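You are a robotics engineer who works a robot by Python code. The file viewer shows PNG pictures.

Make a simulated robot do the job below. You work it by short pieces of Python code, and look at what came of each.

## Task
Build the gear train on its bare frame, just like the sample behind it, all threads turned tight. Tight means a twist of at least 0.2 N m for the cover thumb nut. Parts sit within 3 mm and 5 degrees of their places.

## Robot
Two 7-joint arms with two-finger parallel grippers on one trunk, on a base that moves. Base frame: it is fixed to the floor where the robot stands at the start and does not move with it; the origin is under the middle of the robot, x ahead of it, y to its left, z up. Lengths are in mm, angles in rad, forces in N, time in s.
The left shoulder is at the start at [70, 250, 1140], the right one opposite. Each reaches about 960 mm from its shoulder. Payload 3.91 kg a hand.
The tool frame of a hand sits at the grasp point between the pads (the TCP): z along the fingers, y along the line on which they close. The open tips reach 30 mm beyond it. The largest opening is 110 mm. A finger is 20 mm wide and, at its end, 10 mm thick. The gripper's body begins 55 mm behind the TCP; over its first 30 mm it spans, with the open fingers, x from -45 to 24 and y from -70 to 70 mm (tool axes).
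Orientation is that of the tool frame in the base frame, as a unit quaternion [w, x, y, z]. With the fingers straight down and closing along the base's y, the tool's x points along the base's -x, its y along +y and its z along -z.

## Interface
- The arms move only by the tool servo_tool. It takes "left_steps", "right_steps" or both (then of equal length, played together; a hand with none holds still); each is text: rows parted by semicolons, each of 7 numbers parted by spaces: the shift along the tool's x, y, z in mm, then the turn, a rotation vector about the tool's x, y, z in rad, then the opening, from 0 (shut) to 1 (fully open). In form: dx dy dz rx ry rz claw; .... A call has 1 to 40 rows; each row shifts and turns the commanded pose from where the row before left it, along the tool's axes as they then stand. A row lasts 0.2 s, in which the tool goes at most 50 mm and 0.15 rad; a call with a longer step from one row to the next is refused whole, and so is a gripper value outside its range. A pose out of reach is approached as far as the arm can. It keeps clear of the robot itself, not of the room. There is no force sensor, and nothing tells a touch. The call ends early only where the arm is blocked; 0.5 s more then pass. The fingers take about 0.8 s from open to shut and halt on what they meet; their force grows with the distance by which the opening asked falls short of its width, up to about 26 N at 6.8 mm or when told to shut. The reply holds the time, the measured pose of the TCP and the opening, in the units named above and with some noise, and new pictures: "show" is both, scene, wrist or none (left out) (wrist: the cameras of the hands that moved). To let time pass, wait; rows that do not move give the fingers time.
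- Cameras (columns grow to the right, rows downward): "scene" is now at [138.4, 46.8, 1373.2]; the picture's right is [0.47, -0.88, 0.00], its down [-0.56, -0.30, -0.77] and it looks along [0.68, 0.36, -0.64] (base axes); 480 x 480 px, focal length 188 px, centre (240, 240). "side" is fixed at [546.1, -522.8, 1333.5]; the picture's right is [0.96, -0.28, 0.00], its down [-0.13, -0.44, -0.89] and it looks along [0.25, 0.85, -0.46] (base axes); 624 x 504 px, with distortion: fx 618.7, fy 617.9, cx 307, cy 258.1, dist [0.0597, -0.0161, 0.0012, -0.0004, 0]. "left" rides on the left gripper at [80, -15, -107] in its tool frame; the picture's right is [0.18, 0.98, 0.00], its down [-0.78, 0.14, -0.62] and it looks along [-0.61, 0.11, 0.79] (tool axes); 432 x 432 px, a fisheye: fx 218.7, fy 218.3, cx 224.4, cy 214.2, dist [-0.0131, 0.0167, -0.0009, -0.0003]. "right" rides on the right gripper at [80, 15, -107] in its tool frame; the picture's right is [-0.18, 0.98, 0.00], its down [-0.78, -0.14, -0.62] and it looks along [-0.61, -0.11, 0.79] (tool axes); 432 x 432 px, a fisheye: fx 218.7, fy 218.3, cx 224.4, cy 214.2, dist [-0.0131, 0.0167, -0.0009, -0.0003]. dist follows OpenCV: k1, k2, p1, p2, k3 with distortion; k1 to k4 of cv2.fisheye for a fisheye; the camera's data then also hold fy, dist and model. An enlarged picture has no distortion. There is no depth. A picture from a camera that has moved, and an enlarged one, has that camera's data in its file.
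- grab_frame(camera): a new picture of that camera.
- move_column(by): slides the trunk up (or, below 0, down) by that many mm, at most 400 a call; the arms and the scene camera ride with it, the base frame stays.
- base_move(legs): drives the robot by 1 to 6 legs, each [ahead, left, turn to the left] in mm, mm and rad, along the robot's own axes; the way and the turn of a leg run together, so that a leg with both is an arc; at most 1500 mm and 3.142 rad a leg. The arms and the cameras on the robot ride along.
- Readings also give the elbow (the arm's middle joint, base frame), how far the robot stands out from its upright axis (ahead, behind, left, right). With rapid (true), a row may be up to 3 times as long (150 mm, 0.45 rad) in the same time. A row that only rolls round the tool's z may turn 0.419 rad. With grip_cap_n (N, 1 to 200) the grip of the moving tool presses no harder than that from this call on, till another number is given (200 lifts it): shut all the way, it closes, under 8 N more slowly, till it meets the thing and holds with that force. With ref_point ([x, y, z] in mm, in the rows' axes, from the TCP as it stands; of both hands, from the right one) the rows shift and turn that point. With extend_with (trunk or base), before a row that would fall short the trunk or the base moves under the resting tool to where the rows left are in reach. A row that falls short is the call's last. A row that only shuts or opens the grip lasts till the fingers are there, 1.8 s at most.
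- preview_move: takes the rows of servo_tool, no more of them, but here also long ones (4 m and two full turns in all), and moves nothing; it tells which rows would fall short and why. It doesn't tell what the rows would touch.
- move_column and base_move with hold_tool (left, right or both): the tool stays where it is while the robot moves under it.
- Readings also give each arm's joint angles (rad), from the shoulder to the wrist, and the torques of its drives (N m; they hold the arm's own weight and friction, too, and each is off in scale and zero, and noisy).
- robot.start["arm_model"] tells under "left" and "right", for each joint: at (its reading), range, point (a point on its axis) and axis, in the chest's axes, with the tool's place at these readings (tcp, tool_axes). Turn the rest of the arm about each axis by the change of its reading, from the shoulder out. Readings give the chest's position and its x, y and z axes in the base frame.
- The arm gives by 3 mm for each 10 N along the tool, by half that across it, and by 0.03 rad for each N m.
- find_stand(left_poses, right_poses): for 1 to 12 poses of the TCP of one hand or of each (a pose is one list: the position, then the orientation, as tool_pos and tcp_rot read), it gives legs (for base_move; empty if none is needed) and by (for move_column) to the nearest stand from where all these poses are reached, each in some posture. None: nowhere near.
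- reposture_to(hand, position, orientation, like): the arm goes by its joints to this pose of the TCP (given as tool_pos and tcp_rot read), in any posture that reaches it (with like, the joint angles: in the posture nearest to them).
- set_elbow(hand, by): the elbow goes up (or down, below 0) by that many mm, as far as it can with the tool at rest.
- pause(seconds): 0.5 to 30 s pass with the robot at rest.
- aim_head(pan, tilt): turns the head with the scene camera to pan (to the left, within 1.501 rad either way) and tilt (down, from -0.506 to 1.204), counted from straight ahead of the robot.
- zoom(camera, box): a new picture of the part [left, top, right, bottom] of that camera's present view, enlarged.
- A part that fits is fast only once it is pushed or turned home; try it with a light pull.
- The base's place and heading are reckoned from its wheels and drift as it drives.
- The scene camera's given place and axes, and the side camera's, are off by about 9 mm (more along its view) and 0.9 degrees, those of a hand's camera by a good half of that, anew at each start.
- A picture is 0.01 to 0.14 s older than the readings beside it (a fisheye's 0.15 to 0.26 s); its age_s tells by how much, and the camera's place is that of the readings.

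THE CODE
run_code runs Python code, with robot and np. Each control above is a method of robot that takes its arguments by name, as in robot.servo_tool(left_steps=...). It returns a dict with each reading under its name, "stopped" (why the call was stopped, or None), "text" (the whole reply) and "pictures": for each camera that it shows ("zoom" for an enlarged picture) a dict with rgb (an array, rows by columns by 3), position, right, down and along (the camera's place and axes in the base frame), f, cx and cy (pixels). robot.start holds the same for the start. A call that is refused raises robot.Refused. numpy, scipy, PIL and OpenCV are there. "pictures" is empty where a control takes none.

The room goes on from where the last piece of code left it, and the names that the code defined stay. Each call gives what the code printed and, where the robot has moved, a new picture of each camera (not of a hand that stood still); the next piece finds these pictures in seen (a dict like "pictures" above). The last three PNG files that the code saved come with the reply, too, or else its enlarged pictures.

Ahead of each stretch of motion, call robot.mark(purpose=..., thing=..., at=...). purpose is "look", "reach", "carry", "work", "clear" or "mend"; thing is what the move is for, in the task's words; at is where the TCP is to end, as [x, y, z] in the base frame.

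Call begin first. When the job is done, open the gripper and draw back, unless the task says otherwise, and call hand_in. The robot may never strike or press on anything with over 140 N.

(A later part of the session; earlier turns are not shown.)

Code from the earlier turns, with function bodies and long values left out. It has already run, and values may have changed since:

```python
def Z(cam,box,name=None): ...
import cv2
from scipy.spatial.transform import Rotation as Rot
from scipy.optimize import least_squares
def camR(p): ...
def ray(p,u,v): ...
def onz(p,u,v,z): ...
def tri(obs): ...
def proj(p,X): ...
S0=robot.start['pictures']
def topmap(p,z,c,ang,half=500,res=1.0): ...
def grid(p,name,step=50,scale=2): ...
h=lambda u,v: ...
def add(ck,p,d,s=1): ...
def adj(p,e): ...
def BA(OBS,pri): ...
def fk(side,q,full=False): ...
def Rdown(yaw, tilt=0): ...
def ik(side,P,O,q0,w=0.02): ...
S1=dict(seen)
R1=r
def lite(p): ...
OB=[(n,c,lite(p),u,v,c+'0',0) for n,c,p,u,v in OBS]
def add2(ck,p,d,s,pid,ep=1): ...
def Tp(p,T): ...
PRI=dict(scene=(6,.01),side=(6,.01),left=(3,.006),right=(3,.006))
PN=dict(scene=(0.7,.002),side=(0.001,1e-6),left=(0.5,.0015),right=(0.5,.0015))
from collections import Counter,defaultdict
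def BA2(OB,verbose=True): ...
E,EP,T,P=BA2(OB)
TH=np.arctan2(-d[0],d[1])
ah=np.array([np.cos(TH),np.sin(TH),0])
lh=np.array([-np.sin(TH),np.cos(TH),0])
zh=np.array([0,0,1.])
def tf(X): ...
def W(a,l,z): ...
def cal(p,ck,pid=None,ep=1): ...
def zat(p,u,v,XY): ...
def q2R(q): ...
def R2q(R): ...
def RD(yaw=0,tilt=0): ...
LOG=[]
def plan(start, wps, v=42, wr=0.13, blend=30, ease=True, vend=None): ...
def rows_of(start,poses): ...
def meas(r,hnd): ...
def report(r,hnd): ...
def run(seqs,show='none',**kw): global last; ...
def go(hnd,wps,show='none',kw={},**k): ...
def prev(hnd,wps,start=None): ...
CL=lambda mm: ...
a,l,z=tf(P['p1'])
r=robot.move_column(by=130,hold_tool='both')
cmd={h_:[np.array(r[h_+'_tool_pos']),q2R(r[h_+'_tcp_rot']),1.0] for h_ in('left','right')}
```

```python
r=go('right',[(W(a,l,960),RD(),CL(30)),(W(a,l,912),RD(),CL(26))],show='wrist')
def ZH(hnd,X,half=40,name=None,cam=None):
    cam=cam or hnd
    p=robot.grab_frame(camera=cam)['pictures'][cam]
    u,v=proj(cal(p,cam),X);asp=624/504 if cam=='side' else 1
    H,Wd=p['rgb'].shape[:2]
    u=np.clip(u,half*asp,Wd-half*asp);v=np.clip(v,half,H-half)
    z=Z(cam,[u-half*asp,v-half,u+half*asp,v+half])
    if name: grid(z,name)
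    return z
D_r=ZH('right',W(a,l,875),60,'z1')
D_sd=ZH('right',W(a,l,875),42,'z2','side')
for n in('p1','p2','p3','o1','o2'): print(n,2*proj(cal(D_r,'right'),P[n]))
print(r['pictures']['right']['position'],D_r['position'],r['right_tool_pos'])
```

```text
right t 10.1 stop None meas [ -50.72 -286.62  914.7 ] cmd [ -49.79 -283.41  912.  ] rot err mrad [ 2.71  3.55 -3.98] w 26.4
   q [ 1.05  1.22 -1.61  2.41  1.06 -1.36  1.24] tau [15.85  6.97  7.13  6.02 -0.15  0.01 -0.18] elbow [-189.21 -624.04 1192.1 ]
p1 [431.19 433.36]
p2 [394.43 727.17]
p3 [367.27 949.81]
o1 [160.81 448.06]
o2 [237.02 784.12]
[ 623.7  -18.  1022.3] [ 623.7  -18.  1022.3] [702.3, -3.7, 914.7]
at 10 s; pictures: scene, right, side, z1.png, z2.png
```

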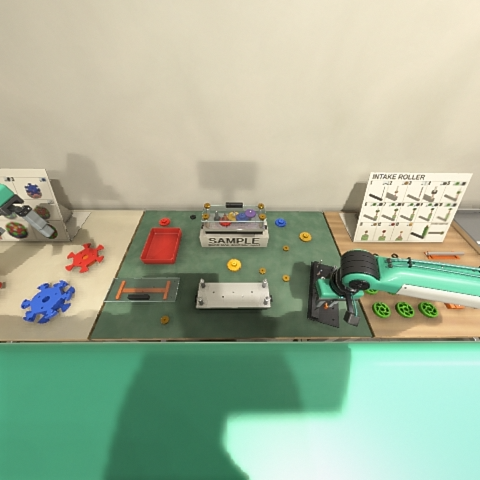

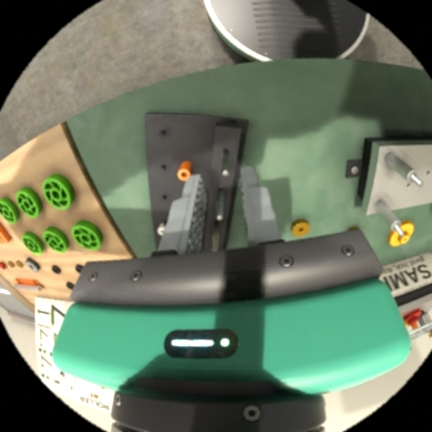

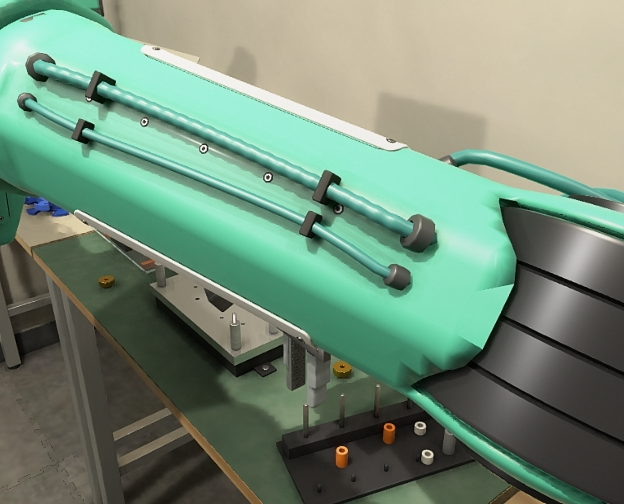

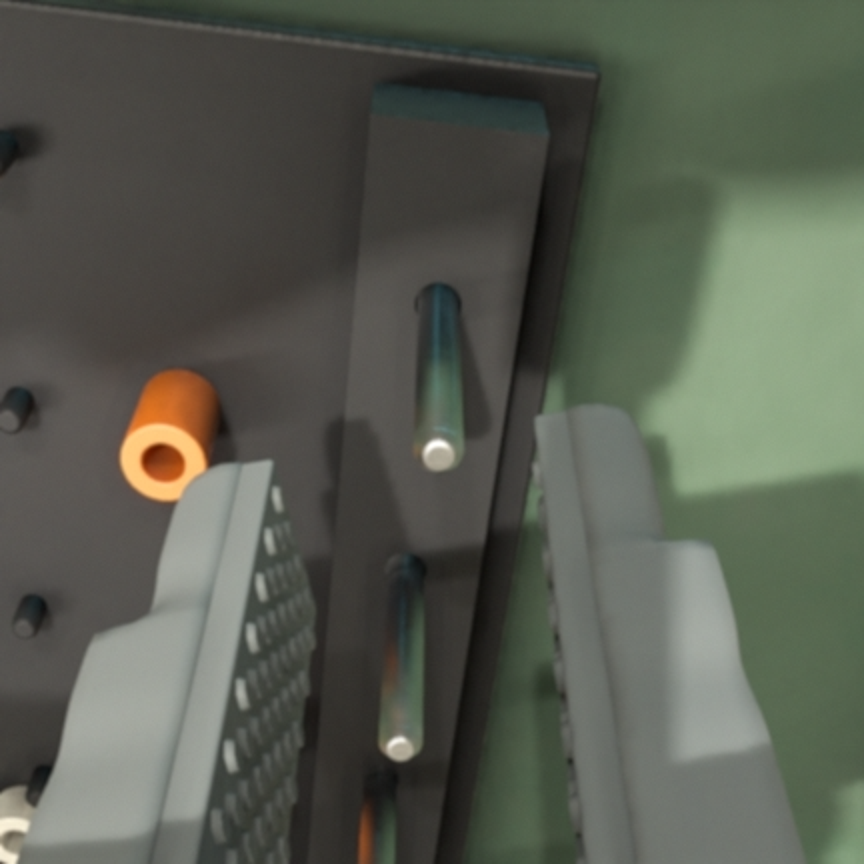

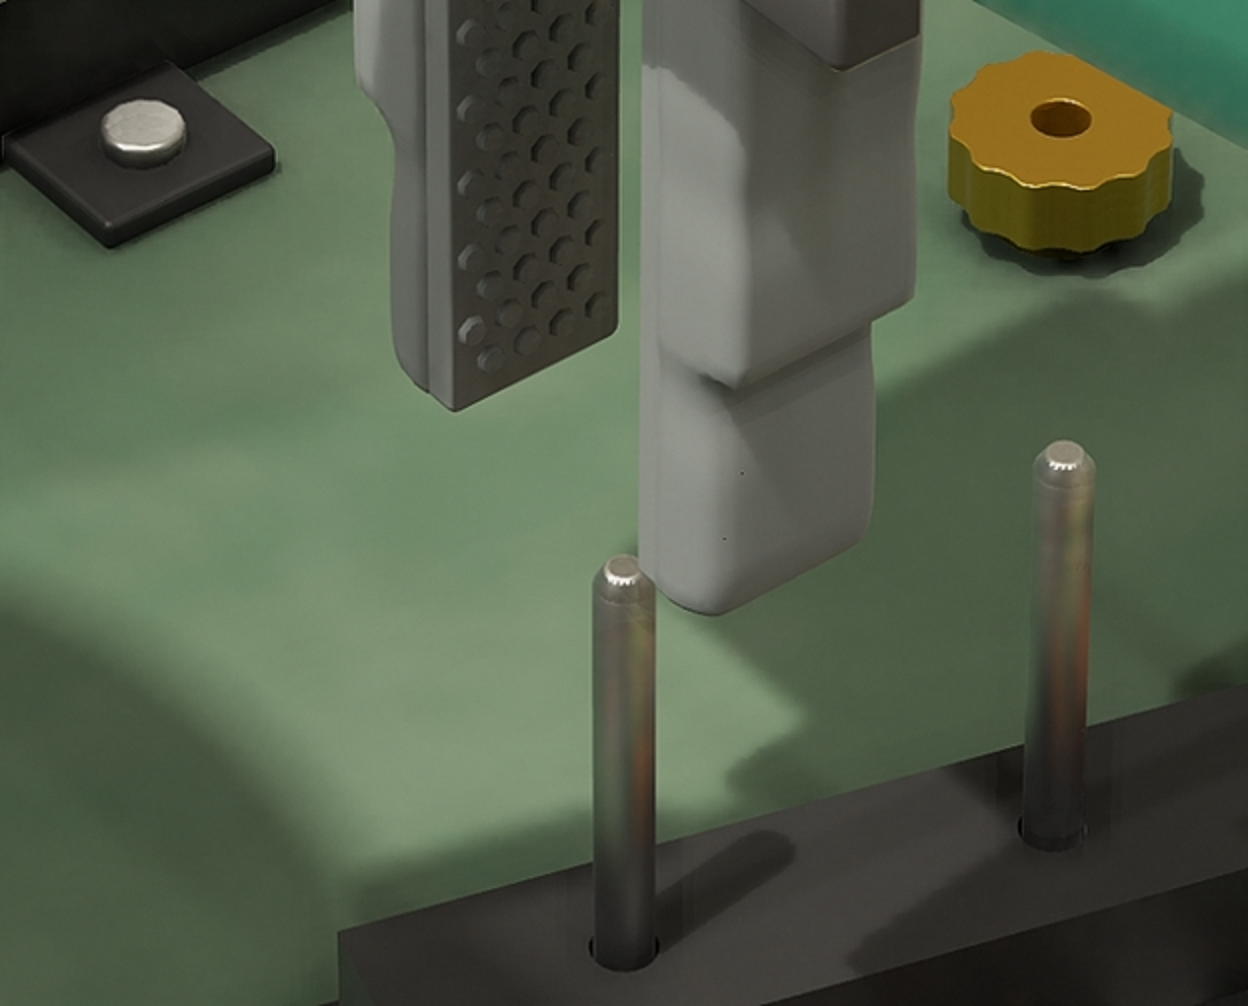

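```python
NOM={'right':(np.array([80,14.6,-107.]),np.array([[-0.1778,0.9841,0],[-0.7765,-0.1403,-0.6143],[-0.6045,-0.1092,0.7891]])),
     'left':(np.array([80,-14.6,-107.]),np.array([[0.1778,0.9841,0],[-0.7765,0.1403,-0.6143],[-0.6045,0.1092,0.7891]]))}
def ortho(M): u,s,v=np.linalg.svd(M);return u@v
for k in NOM: NOM[k]=(NOM[k][0],ortho(NOM[k][1]))
def tcp_of(p,hnd):
    R=ortho(camR(p)).T@NOM[hnd][1];return np.array(p['position'])-R@NOM[hnd][0],R
def toolcam(p,hnd):
    q=lite(p);q['position']=NOM[hnd][0];q['right'],q['down'],q['along']=NOM[hnd][1];return q
TO=[] # tool-fixed observations: (camkey,pic,u,v,pid,hand,toolxyz,handpic,handpid)
def addtool(ck,p,pid,hnd,hp,hpid,lst,s=2):
    for X,(u,v) in lst: TO.append((ck,lite(p),u/s,v/s,pid,hnd,np.array(X,float),lite(hp),hpid))
def BA3(verbose=True):
    global E,EP,T,P
    cnt=defaultdict(set)
    for o in OB: cnt[o[0]].add(o[5])
    O=[o for o in OB if len(cnt[o[0]])>1]
    names=sorted({o[0] for o in O});cks=list(PRI);pck={o[5]:o[1] for o in O};pck.update({t[4]:t[0] for t in TO});pck.update({t[8]:t[5] for t in TO});pids=sorted(pck)
    X0=[P[m] if m in P else tri([(o[2],o[3],o[4]) for o in O if o[0]==m])[0] for m in names]
    ni=np.array([names.index(o[0]) for o in O]);ci=np.array([cks.index(o[1]) for o in O]);pi=np.array([pids.index(o[5]) for o in O]);ep=np.array([o[6]==0 or o[1]=='side' for o in O])
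    Rs=np.array([camR(o[2]) for o in O]);Ps=np.array([o[2]['position'] for o in O]);F=np.array([o[2]['f'] for o in O])
    nrm=lambda p,u,v:(lambda c:c[:2]/c[2])(camR(p)@ray(p,u,v))
    xy=np.array([nrm(o[2],o[3],o[4]) for o in O]);txy=[nrm(t[1],t[2],t[3]) for t in TO]
    TW=[(lambda pr:pr[0]+pr[1]@t[6])(tcp_of(t[7],t[5])) for t in TO]
    n1=6*len(cks);n2=n1+6*len(pids);n3=n2+3
    w=np.r_[np.ravel([[PRI[c][0]]*3+[PRI[c][1]]*3 for c in cks]),np.ravel([[PN[pck[p]][0]]*3+[PN[pck[p]][1]]*3 for p in pids]),15,15,.03]
    c0=np.array([640,280,0.])
    def res(x):
        Ec=x[:n1].reshape(-1,6);Ep=x[n1:n2].reshape(-1,6)
        E=Ec[ci]+Ep[pi];T=x[n2:n3];X=x[n3:].reshape(-1,3)[ni]
        Rz=Rot.from_euler('z',T[2]).as_matrix()
        X=np.where(ep[:,None],(X-c0-[T[0],T[1],0])@Rz+c0,X)
        c=np.einsum('nij,nj->ni',Rs,X-Ps)-E[:,:3];c=Rot.from_rotvec(E[:,3:]).apply(c)
        rt=[]
        for t,xw,m in zip(TO,TW,txy):
            e=Ec[cks.index(t[0])]
            if t[0]!=t[5]:
                e=e+Ep[pids.index(t[4])];eh=Ep[pids.index(t[8])];Rh=camR(t[7]);ch=Rh@(xw-t[7]['position'])
                xw=xw+Rh.T@(eh[:3]-np.cross(eh[3:],ch))
                if t[0]=='side': xw=(xw-c0-[T[0],T[1],0])@Rz+c0
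            cc=camR(t[1])@(xw-t[1]['position'])-e[:3];cc=cc+np.cross(e[3:],cc)
            rt+=list((cc[:2]-m*cc[2])/0.25)
        return np.r_[((c[:,:2]/c[:,2:]-xy)*F[:,None]/0.7).ravel(),rt,x[:n3]/w]
    s=least_squares(res,np.r_[np.ravel([E[c] for c in cks]),np.ravel([EP.get(p,np.zeros(6)) for p in pids]),T,np.ravel(X0)],x_scale='jac')
    rr=np.linalg.norm(s.fun[:2*len(O)].reshape(-1,2),axis=1)*0.7
    E,EP,T=dict(zip(cks,s.x[:n1].reshape(-1,6))),dict(zip(pids,s.x[n1:n2].reshape(-1,6))),s.x[n2:n3];P=dict(P);P.update(zip(names,s.x[n3:].reshape(-1,3)))
    if verbose:
        print('rms',np.sqrt(np.mean(rr**2)),[(O[i][0],O[i][5],float(round(rr[i],1))) for i in np.argsort(-rr)[:5]])
        print('tool res mm',s.fun[2*len(O):2*len(O)+2*len(TO)]*.25)
        for k in E: print(k,E[k][:3],E[k][3:]*1000)
        for k in EP:
            if not k.startswith('side'): print('  ',k,EP[k][:3],EP[k][3:]*1000)
PN['left']=PN['right']=(0.3,.0008)
add2('right',D_r,dict(p1=(437.5,454.5),p2=(399.5,748),o1=(163,461.5)),2,'right2')
add2('side',D_sd,dict(p1=(622,567),p2=(1065,452),nC=(1061,118)),2,'side0',0)
w_=13.1
addtool('right',D_r,'right2','right',D_r,'right2',[((10,-w_,30),(273,460)),((10,w_,30),(535,417))])
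addtool('side',D_sd,'side0','right',D_r,'right2',[((10,w_,30),(455,412)),((-10,w_,30),(619,331))])
BA3()
p_,R_=tcp_of(D_r,'right');print('tcp',tf(p_),Rot.from_matrix(R_@RD().T).as_rotvec()@np.array([ah,lh,zh]).T*1000)
for n in('p1','p2','o1','h1','h5','cFL','cBR'): print(n,tf(P[n]))
```

```text
rms 0.5371919883162485 [('sFL', 'right1', 2.2), ('cFL', 'scene0', 1.5), ('cFL', 'right1', 1.4), ('sBL', 'right1', 1.3), ('sBR', 'left0', 1.1)]
tool res mm [ 0.72 -0.3  -0.82 -0.09 -0.19  0.07  0.41 -0.36]
scene [ 7.46 11.02  2.99] [  0.4  -17.57   7.39]
side [-2.05 -0.45  6.19] [-0.48 -3.   -0.36]
left [-2.99 -1.95 -1.25] [4.93 0.59 1.66]
right [2.19 0.91 4.28] [6.91 8.08 0.69]
   left0 [-0.02  0.01 -0.08] [0.02 0.14 0.31]
   left1 [-0.01 -0.03  0.06] [ 0.06 -0.13 -0.28]
   right0 [0.1  0.08 0.06] [ 0.24  0.13 -0.42]
   right1 [-0.07  0.13 -0.19] [-0.15  0.12  0.35]
   right2 [ 0.06 -0.17  0.1 ] [-0.02 -0.14  0.15]
   scene0 [ 0.13  0.1  -0.66] [ 0.44 -0.05  0.02]
   scene1 [-0.02  0.05  0.7 ] [-0.43 -0.65  0.27]
tcp [ -49.46 -285.83  915.04] [ 1.92  2.85 -4.79]
p1 [ -48.63 -283.95  868.54]
p2 [  -5.7  -297.3   868.44]
o1 [ -33.54 -328.91  826.82]
h1 [  9.1   68.45 839.05]
h5 [  9.57 -67.01 839.28]
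cFL [-43.27 122.42 838.48]
cBR [  45.53 -127.29  839.3 ]
at 10 s; pictures: none, as the robot has not moved
```

```python
TO.clear();w_=13.85
addtool('right',D_r,'right2','right',D_r,'right2',[((10,-w_,30),(273,460)),((10,w_,30),(535,417))])
addtool('side',D_sd,'side0','right',D_r,'right2',[((10,w_,30),(455,412)),((-10,w_,30),(619,331))])
BA3(False);print(tf(P['p1']))
def actual(hnd,pr=True):
    p=robot.grab_frame(camera=hnd)['pictures'][hnd];p_,R_=tcp_of(p,hnd)
    if pr: print('  actual',tf(p_),'vs cmd',tf(p_)-tf(cmd[hnd][0]),'rot',Rot.from_matrix(R_@cmd[hnd][1].T).as_rotvec()@np.array([ah,lh,zh]).T*1000)
    return p_,R_
def resync(hnd):
    p_,R_=actual(hnd,False);cmd[hnd][0]=p_;cmd[hnd][1]=R_
resync('right')
G=P['p1']+[0,0,4]
r=go('right',[(G+[0,0,25],RD(),CL(24)),(G,RD(),CL(20))],v=25)
actual('right')
D2=ZH('right',G-[0,0,15],60,'z1')
```

```text
[ -49.14 -283.92  869.34]
right t 11.1 stop None meas [ -51.75 -282.67  871.4 ] cmd [ -49.14 -283.92  873.34] rot err mrad [ 3.93 -0.75  4.25] w 20.4
   q [ 0.97  1.18 -1.64  2.34  0.95 -1.3   1.25] tau [15.93  7.42  5.52  6.3  -0.3   0.   -0.05] elbow [-180.7 -613.1 1171.9]
  actual [ -52.77 -281.79  871.87] vs cmd [-3.63  2.12 -1.46] rot [1.76 0.   4.61]
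at 11 s; pictures: scene, right, side, z1.png
```

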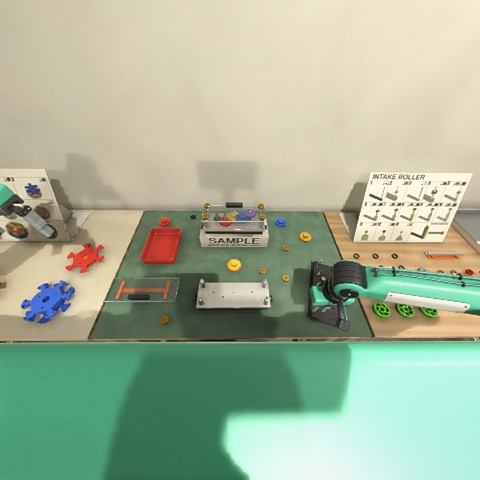

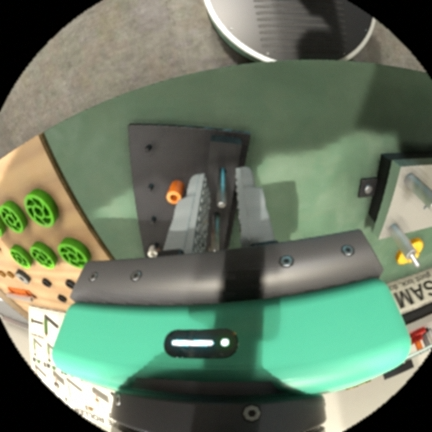

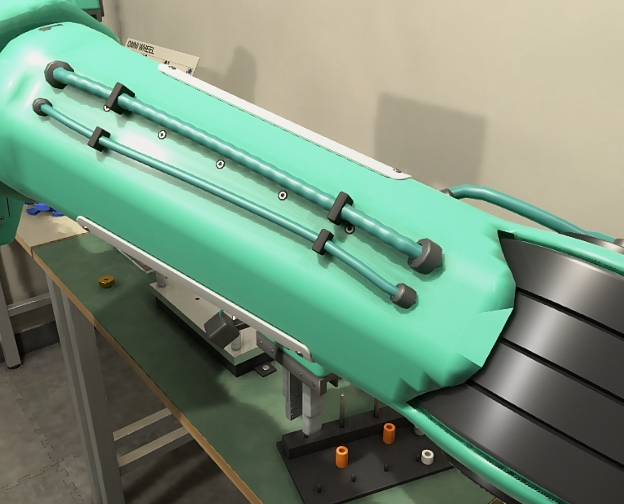

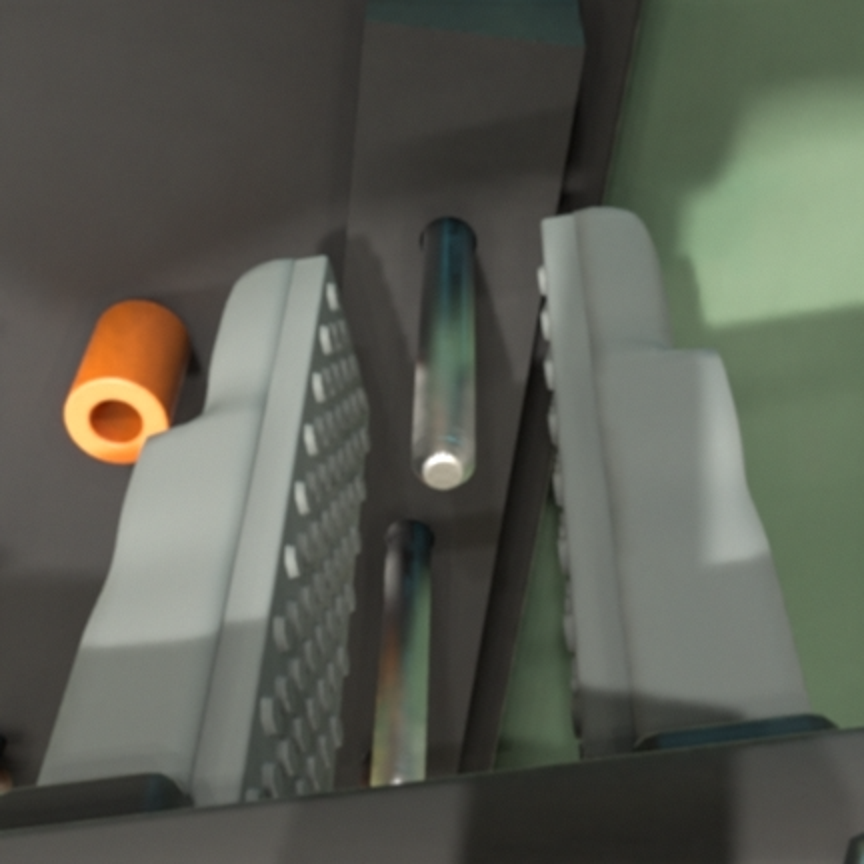

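```python
c=cal(D2,'right')
print(2*proj(c,P['p1']),2*proj(c,P['o1']))
print(tf(onz(c,442/2,470/2,P['p1'][2])),tf(P['p1']),tf(onz(c,116/2,420/2,P['o1'][2])),tf(P['o1']))
print(LOG[-1][0]['text'])
def intool(p,hnd,u,v,x=None,y=None,z=None):
    c=adj(toolcam(p,hnd),E[hnd]);d=ray(c,u,v);o=c['position']
    t=(z-o[2])/d[2] if z is not None else ((x-o[0])/d[0] if x is not None else (y-o[1])/d[1]);return o+t*d
print(intool(D2,'right',442/2,470/2,z=2.5),intool(D2,'right',326/2,256/2,z=30),intool(D2,'right',541/2,220/2,z=30))
for L_,c_ in LOG:
    q=L_['right_joint angles'];p,O=fk('right',q);A=np.array(L_['chest axes']).T;print(tf(A@p+L_['chest position']),tf(L_['right_tool_pos']),tf(L_['chest position']),L_['chest axes'])
```

```text
[433.19 509.87] [108.02 451.21]
[ -53.49 -282.25  869.34] [ -49.14 -283.92  869.34] [ -38.36 -326.47  827.6 ] [ -34.02 -328.97  827.6 ]
t: 11.1
left_tool_pos: [502.3, 781.6, 1138.8]
left_tcp_rot: [0.0, -0.184, 0.983, -0.001]
left_grip_width: 110.0
left_joint angles: [0.112, 1.719, -0.058, 1.981, 1.728, -1.562, 0.396]
left_joint torques: [9.45, 16.84, 5.19, 0.47, 0.02, -0.08, 0.11]
left_elbow: [128.3, 767.9, 1329.0]
right_tool_pos: [699.9, -0.4, 871.4]
right_tcp_rot: [0.0, -0.189, 0.982, 0.002]
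right_grip_width: 20.4
right_joint angles: [0.97, 1.178, -1.642, 2.344, 0.951, -1.302, 1.25]
right_joint torques: [15.93, 7.42, 5.52, 6.3, -0.3, 0.0, -0.05]
right_elbow: [701.3, -355.1, 1171.9]
right joints allow a turn about the tool's z of: [1.745, -4.538]
trunk travel left (down, up): [-705.0, 235.0]
robot x, y, heading: [285.5, 133.5, 0.369]
stands out: [486.0, 290.0, 721.0, 681.0]
chest position: [287.7, 139.2, 1268.8]
chest axes: [[0.9324, 0.3615, -0.0022], [-0.3615, 0.9324, -0.0005], [0.0019, 0.0013, 1.0]]
head pan, tilt: [0.0, 0.901]
[ 0.74 -0.46  2.5 ] [  9.94 -11.27  30.  ] [ 9.99 10.99 30.  ]
[ -53.35 -288.19  914.66] [ -50.72 -286.62  914.7 ] [-383.75   -1.4  1268.8 ] [[0.9323, 0.3616, -0.0023], [-0.3616, 0.9323, -0.0005], [0.0019, 0.0013, 1.0]]
[ -54.28 -284.59  872.12] [ -51.75 -282.67  871.4 ] [-383.88   -1.45 1268.8 ] [[0.9324, 0.3615, -0.0022], [-0.3615, 0.9324, -0.0005], [0.0019, 0.0013, 1.0]]
at 11 s; pictures: none, as the robot has not moved
```

```python
def grip(hnd,mm,**kw):
    return run({hnd:[[cmd[hnd][0],cmd[hnd][1],CL(mm)]]},**kw)
r=grip('right',0)
H=P['h1']
robot.mark(purpose='carry',thing='shaft',at=list(H+[0,0,51]))
r=go('right',[(G+[0,0,12],RD(),0)],v=12,ease=False) if False else None
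r=go('right',[(G+[0,0,105],RD(),0),(W(0,-100,985),RD(),0),(H+[0,0,135],RD(),0),(H+[0,0,76],RD(),0)],blend=50)
actual('right')
D3=ZH('right',H+[0,0,25],36,'z1')
D3b=ZH('right',W(0,10,845),110,'z2')
D3s=ZH('right',H+[0,0,15],42,'z3','side')
```

```text
right t 11.7 stop None meas [ -50.76 -283.17  872.8 ] cmd [ -49.14 -283.92  873.34] rot err mrad [2.34 1.59 4.25] w 4.9
   q [ 0.97  1.18 -1.64  2.34  0.95 -1.3   1.25] tau [15.15  8.    5.74  5.5  -0.28 -0.02 -0.09] elbow [-180.85 -615.4  1173.5 ]
right t 15.3 stop None meas [  7.21  69.81 914.2 ] cmd [  8.45  68.96 916.04] rot err mrad [-0.75 -3.93  4.25] w 4.8
   q [ 1.15  0.16 -1.62  1.9   1.13 -1.6   1.72] tau [28.17 -2.06  9.91  4.97 -0.23 -0.01 -0.04] elbow [  42.75 -296.86 1103.  ]
  actual [  7.25  71.17 914.67] vs cmd [-1.19  2.21 -1.37] rot [-2.7  -6.63  6.17]
at 15 s; pictures: scene, right, side, z1.png, z2.png, z3.png
```

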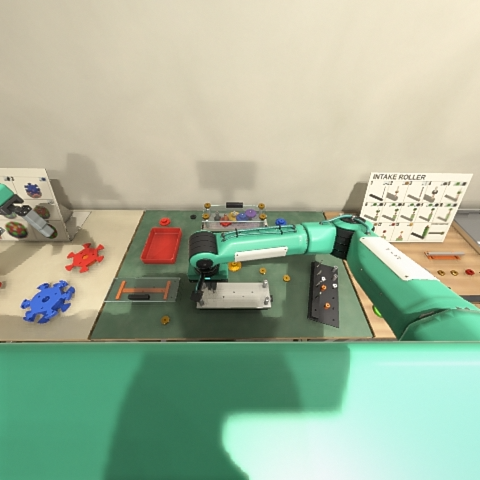

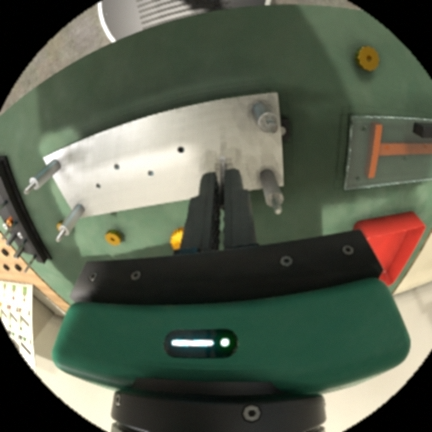

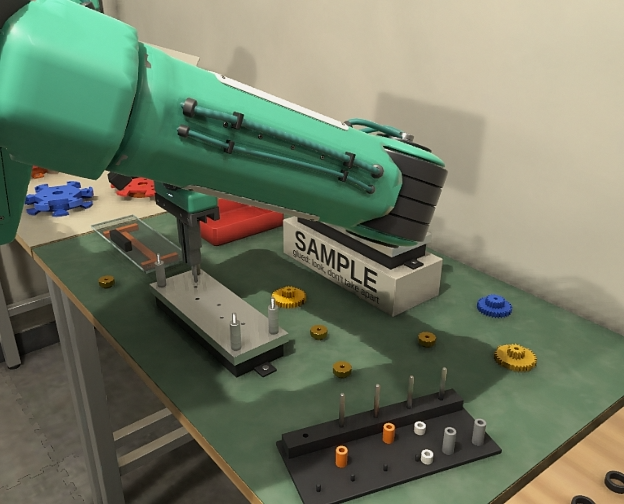

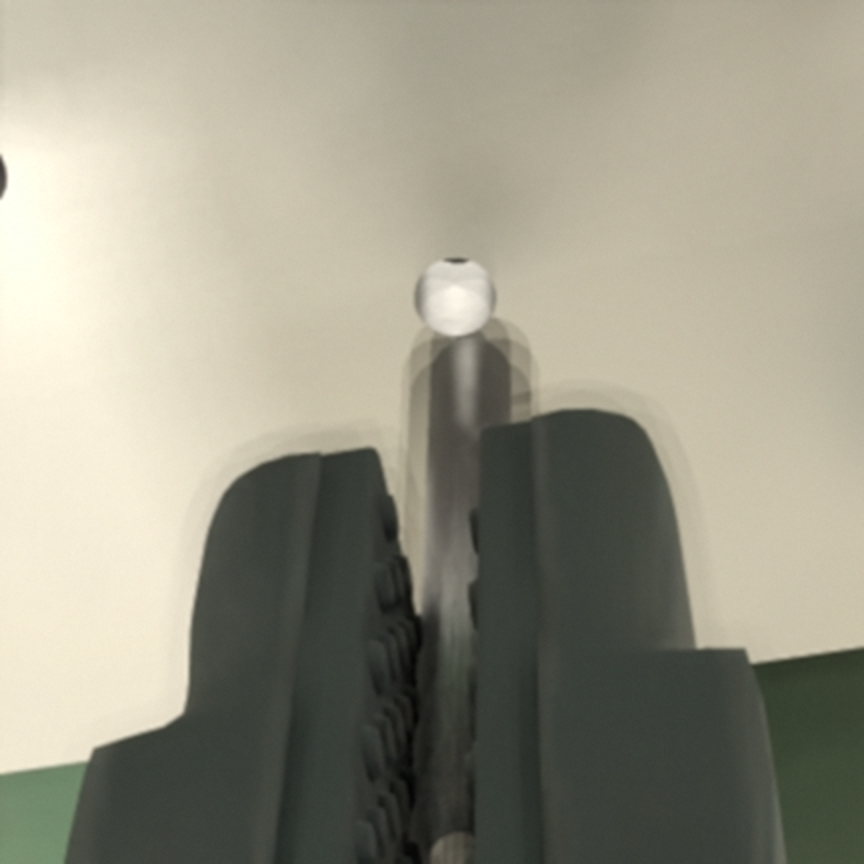

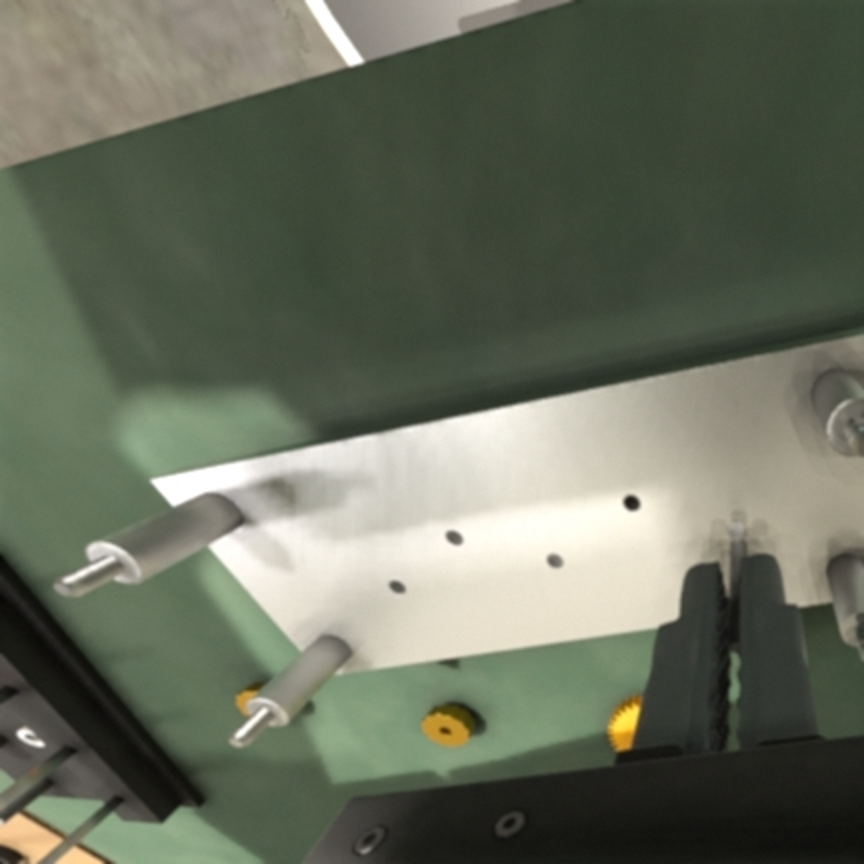

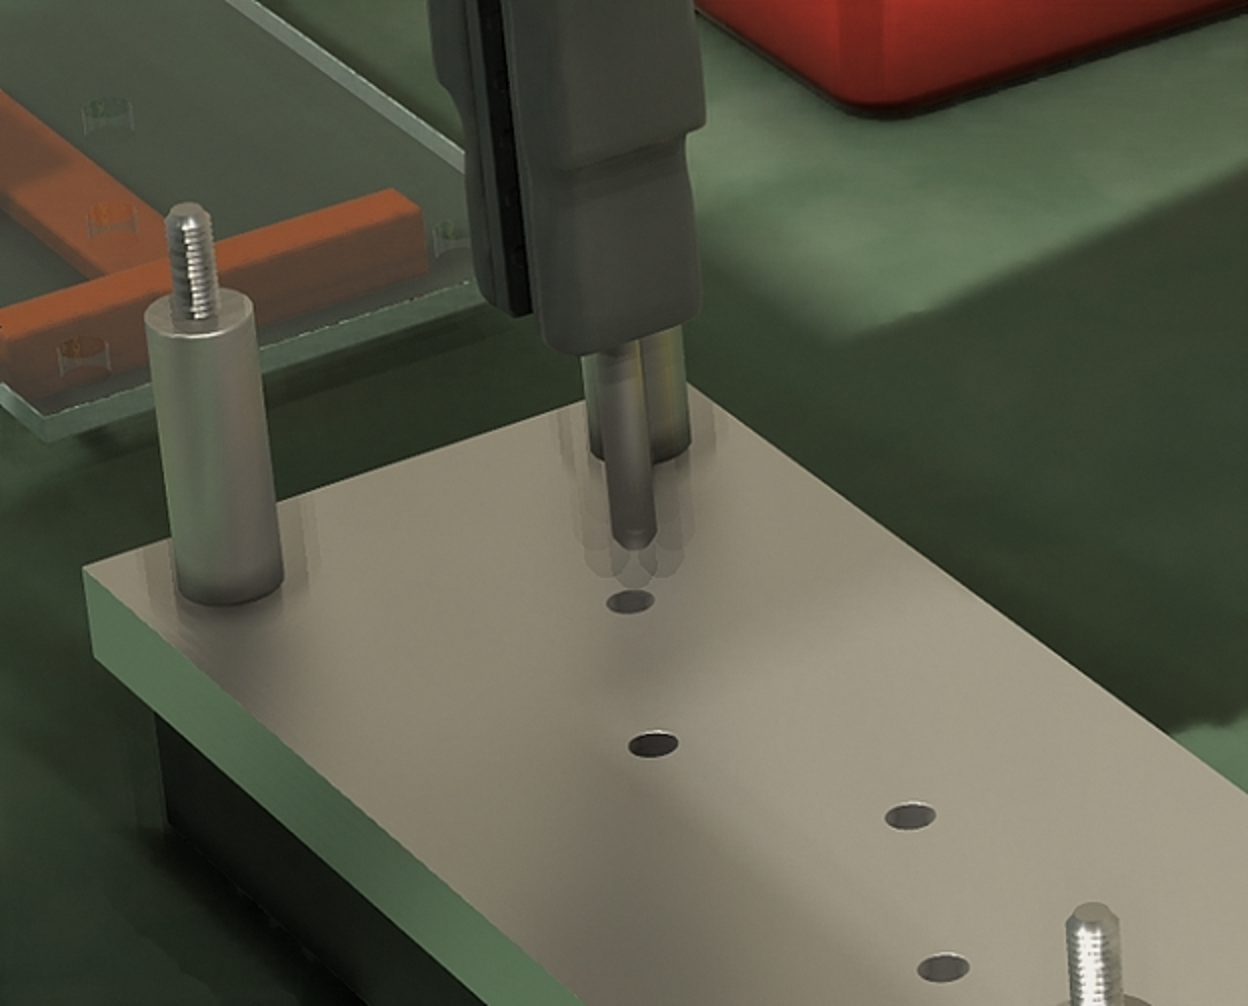

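```python
PN['left']=PN['right']=(1.3,.002)
add2('right',D3,dict(h1=(455,297)),2,'right3')
add2('right',D3b,dict(h2=(631.5,503),h3=(555,561),h4=(454.5,537.5),h5=(397.5,587),cFR=(149,479),nA=(444.5,730.5)),2,'right3')
add2('side',D3s,dict(h1=(630,601),h2=(653,744),h3=(910,816),h4=(943.5,968),sFL=(187,208),sFR=(1091,912),cFL=(83,568),cBL=(690,383)),2,'side0',0)
add2('right',D2,dict(p1=(442,470),o1=(116,420)),2,'right2b')
addtool('right',D2,'right2b','right',D2,'right2b',[((10,-11.1,30),(326,256)),((10,11.1,30),(541,220))])
addtool('side',D3s,'side0','right',D3,'right3',[((10,3.2,30),(516,317))])
BA3()
c=cal(D3,'right','right3');s_=cal(D3s,'side')
X,e=tri([(c,470/2,356/2),(s_,635/2,542/2)]);print('tip',tf(X),e,'hole',tf(P['h1']),tf(X)-tf(P['h1']))
print('hole by rays',tf(tri([(c,455/2,297/2),(s_,630/2,601/2)])[0]))
def hand_true(p,hnd,pid): return tcp_of(adj(p,EP[pid]),hnd)
p_,R_=hand_true(D3,'right','right3');print(tf(p_),tf(p_)-tf(cmd['right'][0]),Rot.from_matrix(R_@RD().T).as_rotvec()@np.array([ah,lh,zh]).T*1000,'tip in tool',R_.T@(X-p_))
X2,e=tri([(s_,620/2,350/2),(c,460/2,600/2)]);print(tf(X2),e)
for n in('h1','h2','h3','h4','h5','sFL','sFR','sBL','sBR','p1','p2'): print(n,tf(P[n]))
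```

```text
rms 0.5387357192727381 [('sFL', 'right1', 2.1), ('cBL', 'scene1', 1.8), ('cBL', 'left0', 1.8), ('cFL', 'scene0', 1.7), ('cFL', 'right1', 1.6)]
tool res mm [ 0.1  -0.03 -0.24 -0.08 -0.13  0.09  0.39 -0.31  0.07  0.03  0.06  0.01
 -0.2   0.17]
scene [ 7.12 10.42 -0.05] [  0.6  -16.02   4.48]
side [-0.24  2.14  4.15] [-4.36 -2.21 -2.29]
left [-0.51  0.05 -3.06] [ 5.22 -0.08 -1.4 ]
right [1.68 1.55 2.85] [ 3.74  4.82 -2.12]
   left0 [ 0.5   0.14 -1.11] [-0.09 -0.17  0.96]
   left1 [-0.6  -0.13  0.54] [ 0.68  0.16 -1.12]
   right0 [0.48 0.32 0.96] [ 0.49  1.31 -1.02]
   right1 [ 0.27  0.87 -1.28] [-0.58 -0.02 -0.07]
   right2 [ 0.12 -1.94  0.38] [ 0.24 -0.49  0.84]
   right2b [-0.46  1.82 -0.23] [1.12 0.39 0.53]
   right3 [ 0.3  -0.56  0.41] [-1.11 -0.79 -0.28]
   scene0 [ 0.18 -0.24 -0.43] [-0.41 -0.6  -0.07]
   scene1 [-0.08  0.38  0.43] [ 0.44 -0.04  0.25]
tip [  9.6   71.74 847.35] [0.2 0.2] hole [  7.92  70.83 839.53] [1.69 0.91 7.81]
hole by rays [  7.88  70.84 839.54]
[  7.02  71.62 913.91] [-1.42  2.66 -2.13] [-1.73 -5.68  6.43] tip in tool [-2.2   0.21 66.58]
[ 11.1   70.93 877.13] [1.3 1.3]
h1 [  7.92  70.83 839.53]
h2 [ -8.27  36.48 839.47]
h3 [  8.33   0.72 839.38]
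h4 [ -7.13 -32.35 839.37]
h5 [  8.38 -65.34 839.21]
sFL [-31.18 108.09 895.57]
sFR [ -31.65 -109.31  894.88]
sBL [ 31.14 108.4  895.14]
sBR [  30.87 -109.24  894.4 ]
p1 [ -50.26 -283.46  867.86]
p2 [  -7.17 -296.81  867.69]
at 15 s; pictures: none, as the robot has not moved
```

```python
def V(a,l,z): return a*ah+l*lh+z*zh
def nudge(hnd,a,l,z,v=6,claw=None,R=None,**k):
    c=cmd[hnd];return go(hnd,[(c[0]+V(a,l,z),c[1] if R is None else R,c[2] if claw is None else CL(claw))],v=v,**k)
r=nudge('right',-1.7,-0.9,-5.5,v=4,ease=False)
D4=ZH('right',H+[0,0,15],36,'z1')
D4s=ZH('right',H+[0,0,15],42,'z2','side')
```

```text
right t 16.0 stop None meas [  5.58  68.95 907.9 ] cmd [  6.75  68.06 910.54] rot err mrad [-2.71 -3.56  4.25] w 4.8
   q [ 1.14  0.17 -1.62  1.9   1.12 -1.59  1.73] tau [26.23 -1.82  9.33  4.84 -0.35  0.11 -0.05] elbow [  43.11 -300.02 1100.3 ]
at 16 s; pictures: scene, right, side, z1.png, z2.png
```

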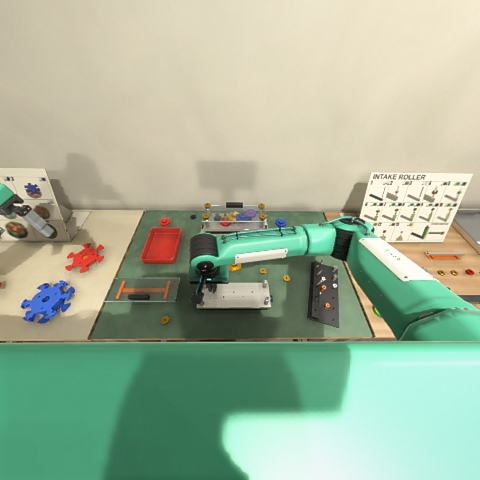

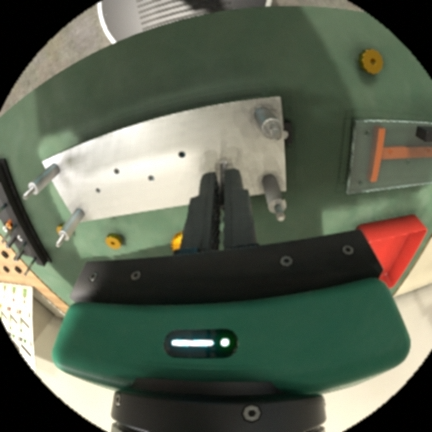

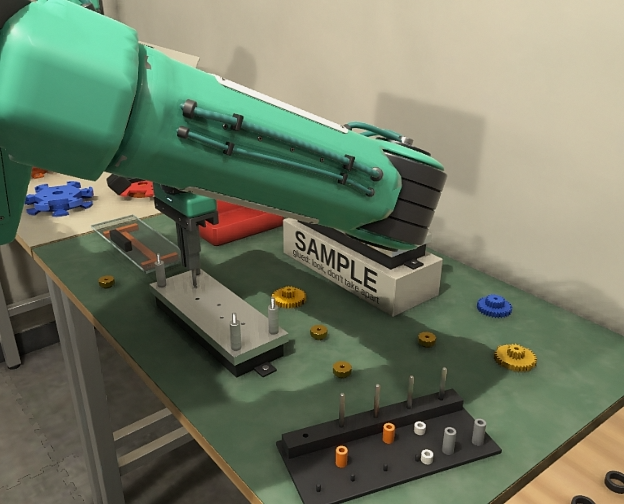

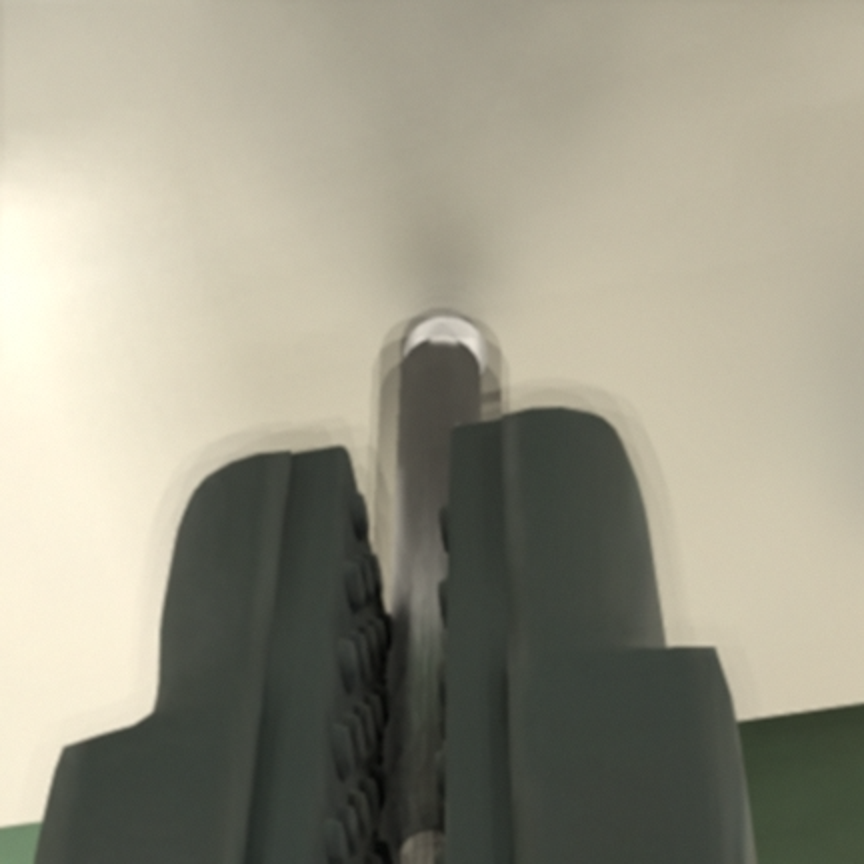

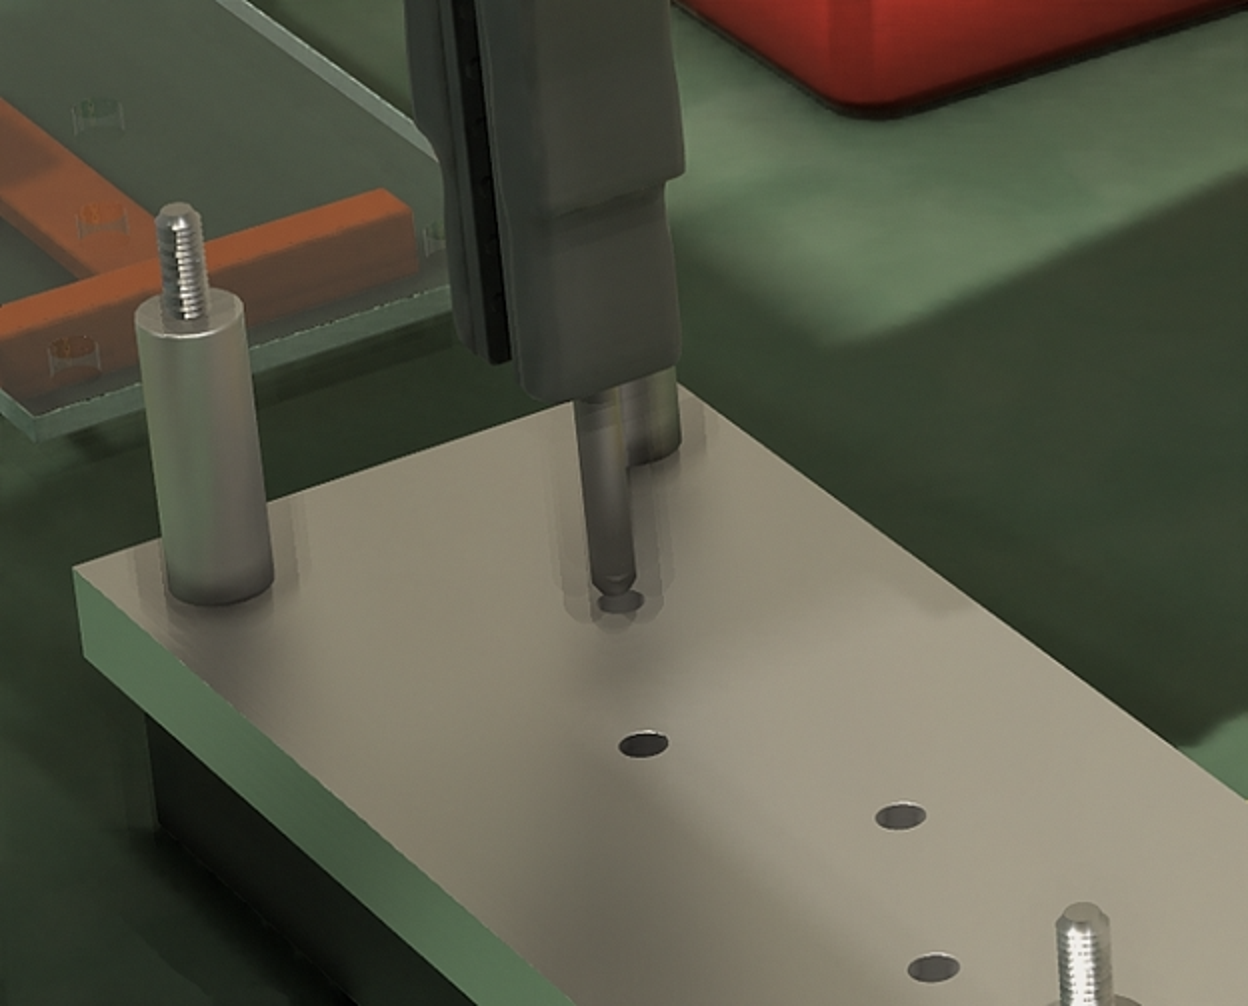

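```python
def rel(obsA,obsB):
    A,e1=tri(obsA);B,e2=tri(obsB);d=tf(A)-tf(B);print('rel',d,e1,e2,'target',tf(B));return d
c=cal(D4,'right');s_=cal(D4s,'side')
d=rel([(c,441/2,360/2),(s_,614/2,590/2)],[(c,445/2,347/2),(s_,620.5/2,601/2)])
robot.mark(purpose='work',thing='shaft (press into its hole)',at=list(H+[0,0,51]))
c0_=cmd['right'][0].copy()
r=go('right',[(c0_+V(-d[0],-d[1],-1),RD(),0),(c0_+V(-d[0],-d[1],-d[2]-14-2),RD(),0)],v=4,blend=1,ease=False)
D5=ZH('right',H+[0,0,25],45,'z1')
D5s=ZH('right',H+[0,0,15],42,'z2','side')
```

```text
rel [-0.49 -0.2   2.22] [0.5 0.5] [0.1 0.1] target [  7.53  69.99 840.09]
right t 17.3 stop None meas [  4.32  69.01 892.4 ] cmd [  7.24  68.26 892.32] rot err mrad [ 4.77 -7.02  4.25] w 4.8
   q [ 1.11  0.17 -1.64  1.88  1.09 -1.57  1.71] tau [23.38 -2.26  6.95  4.62 -0.03  0.08 -0.02] elbow [  38.2  -301.84 1092.9 ]
at 17 s; pictures: scene, right, side, z1.png, z2.png
```

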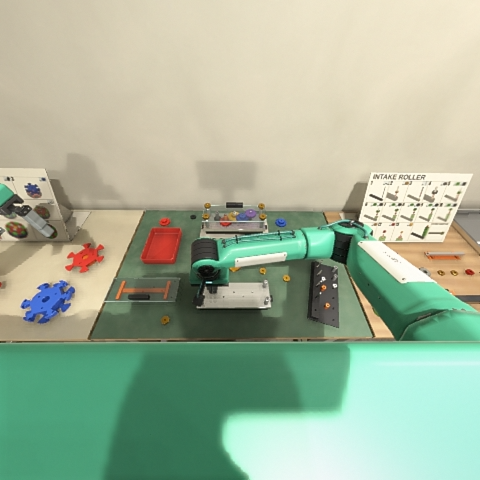

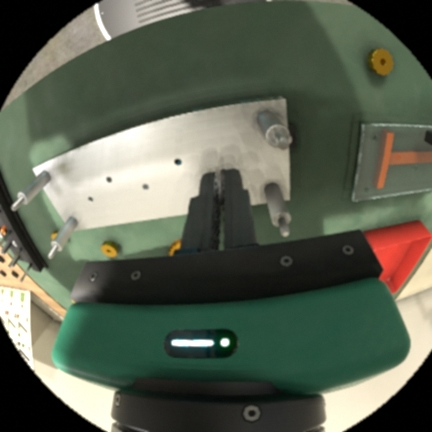

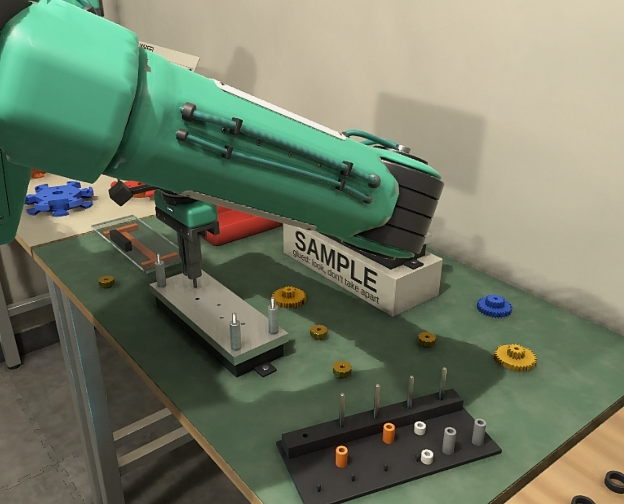

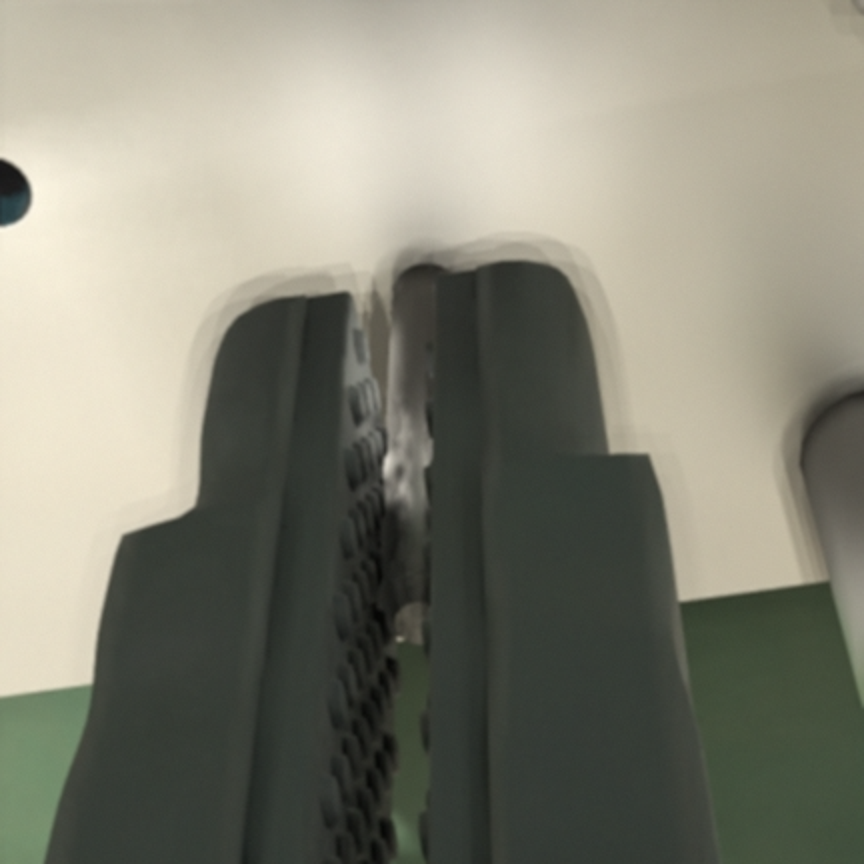

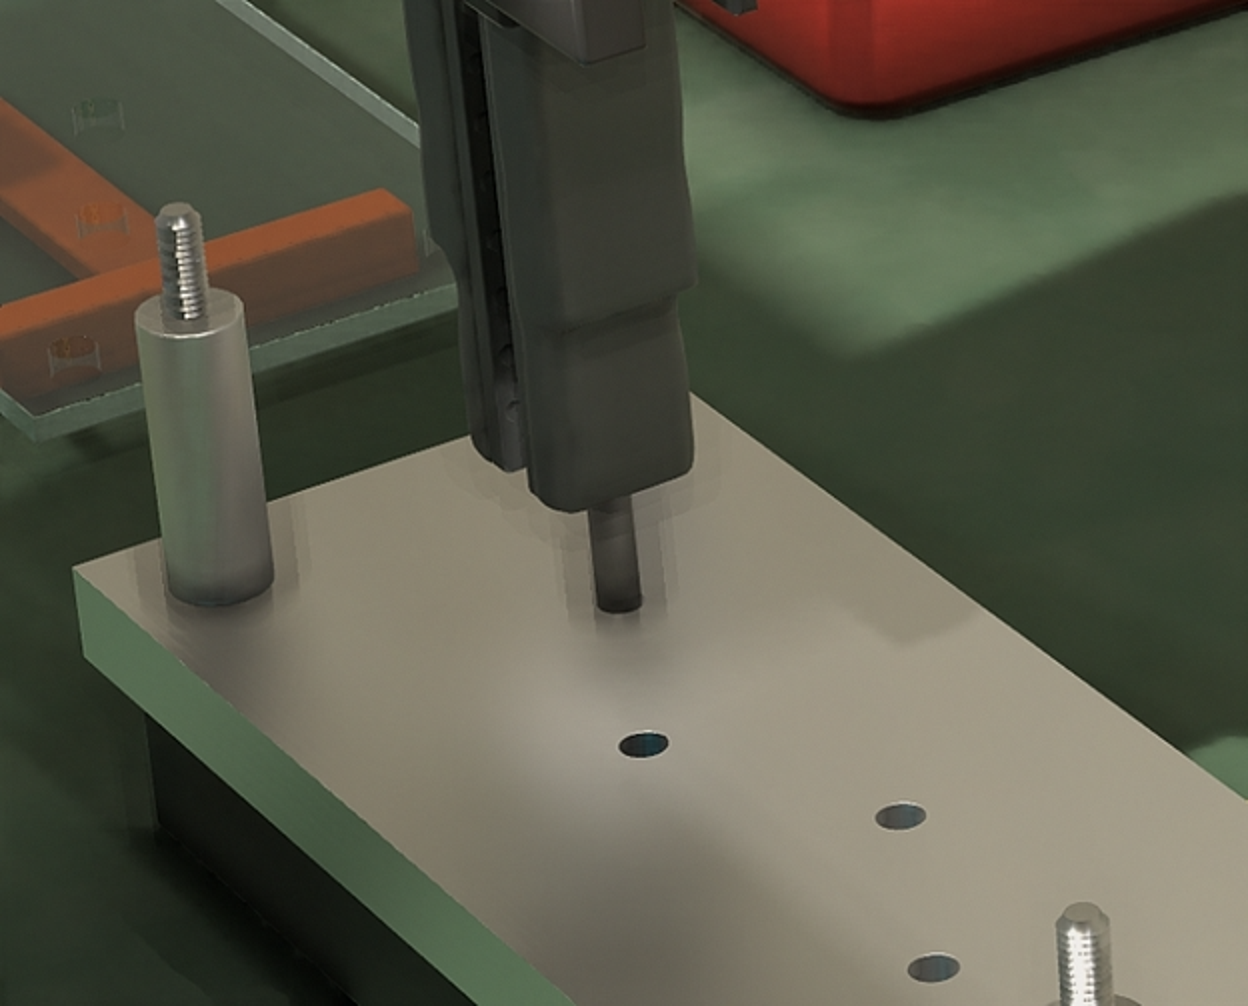

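```python
r=nudge('right',0,0,-5,v=3,ease=False)
D6=ZH('right',H+[0,0,25],45,'z1')
D6s=ZH('right',H+[0,0,15],42,'z2','side')
print(intool(D5,'right',413/2,622/2,x=-1))
def shift(pa,pb,box):
    # sub-pixel shift of a patch (full-size picture coords /2) between two zooms of one fixed camera
    x0,y0,x1,y1=[int(v/2) for v in box];A=pa['rgb'][y0:y1,x0:x1].astype('f4');B=pb['rgb'].astype('f4')
    m=cv2.matchTemplate(B,A,cv2.TM_CCOEFF_NORMED);_,s,_,(x,y)=cv2.minMaxLoc(m)
    f=lambda a,b,c:0.5*(a-c)/(a-2*b+c)
    dx=x+f(*m[y,x-1:x+2])-x0-(pb['cx']-pa['cx']);dy=y+f(*m[y-1:y+2,x])-y0-(pb['cy']-pa['cy']);return np.array([dx,dy,s])
print(shift(D5s,D6s,(480,250,690,480)),shift(D4s,D5s,(470,150,670,380)))
s_=cal(D5s,'side');print('px per mm down',proj(s_,H+[0,0,29])-proj(s_,H+[0,0,30]))
```

```text
right t 17.9 stop None meas [  4.08  69.22 892.3 ] cmd [  7.24  68.26 887.32] rot err mrad [  0.1  -10.2    6.22] w 4.9
   q [ 1.11  0.17 -1.64  1.87  1.08 -1.57  1.72] tau [16.22 -2.62  1.6   3.13  0.2   0.26  0.  ] elbow [  37.01 -301.58 1090.4 ]
[-1.   -0.24  2.14]
[-0.45  0.27  0.98] [ -1.92 -29.97   0.92]
px per mm down [0.32 3.36]
at 18 s; pictures: scene, side, z1.png, z2.png
```

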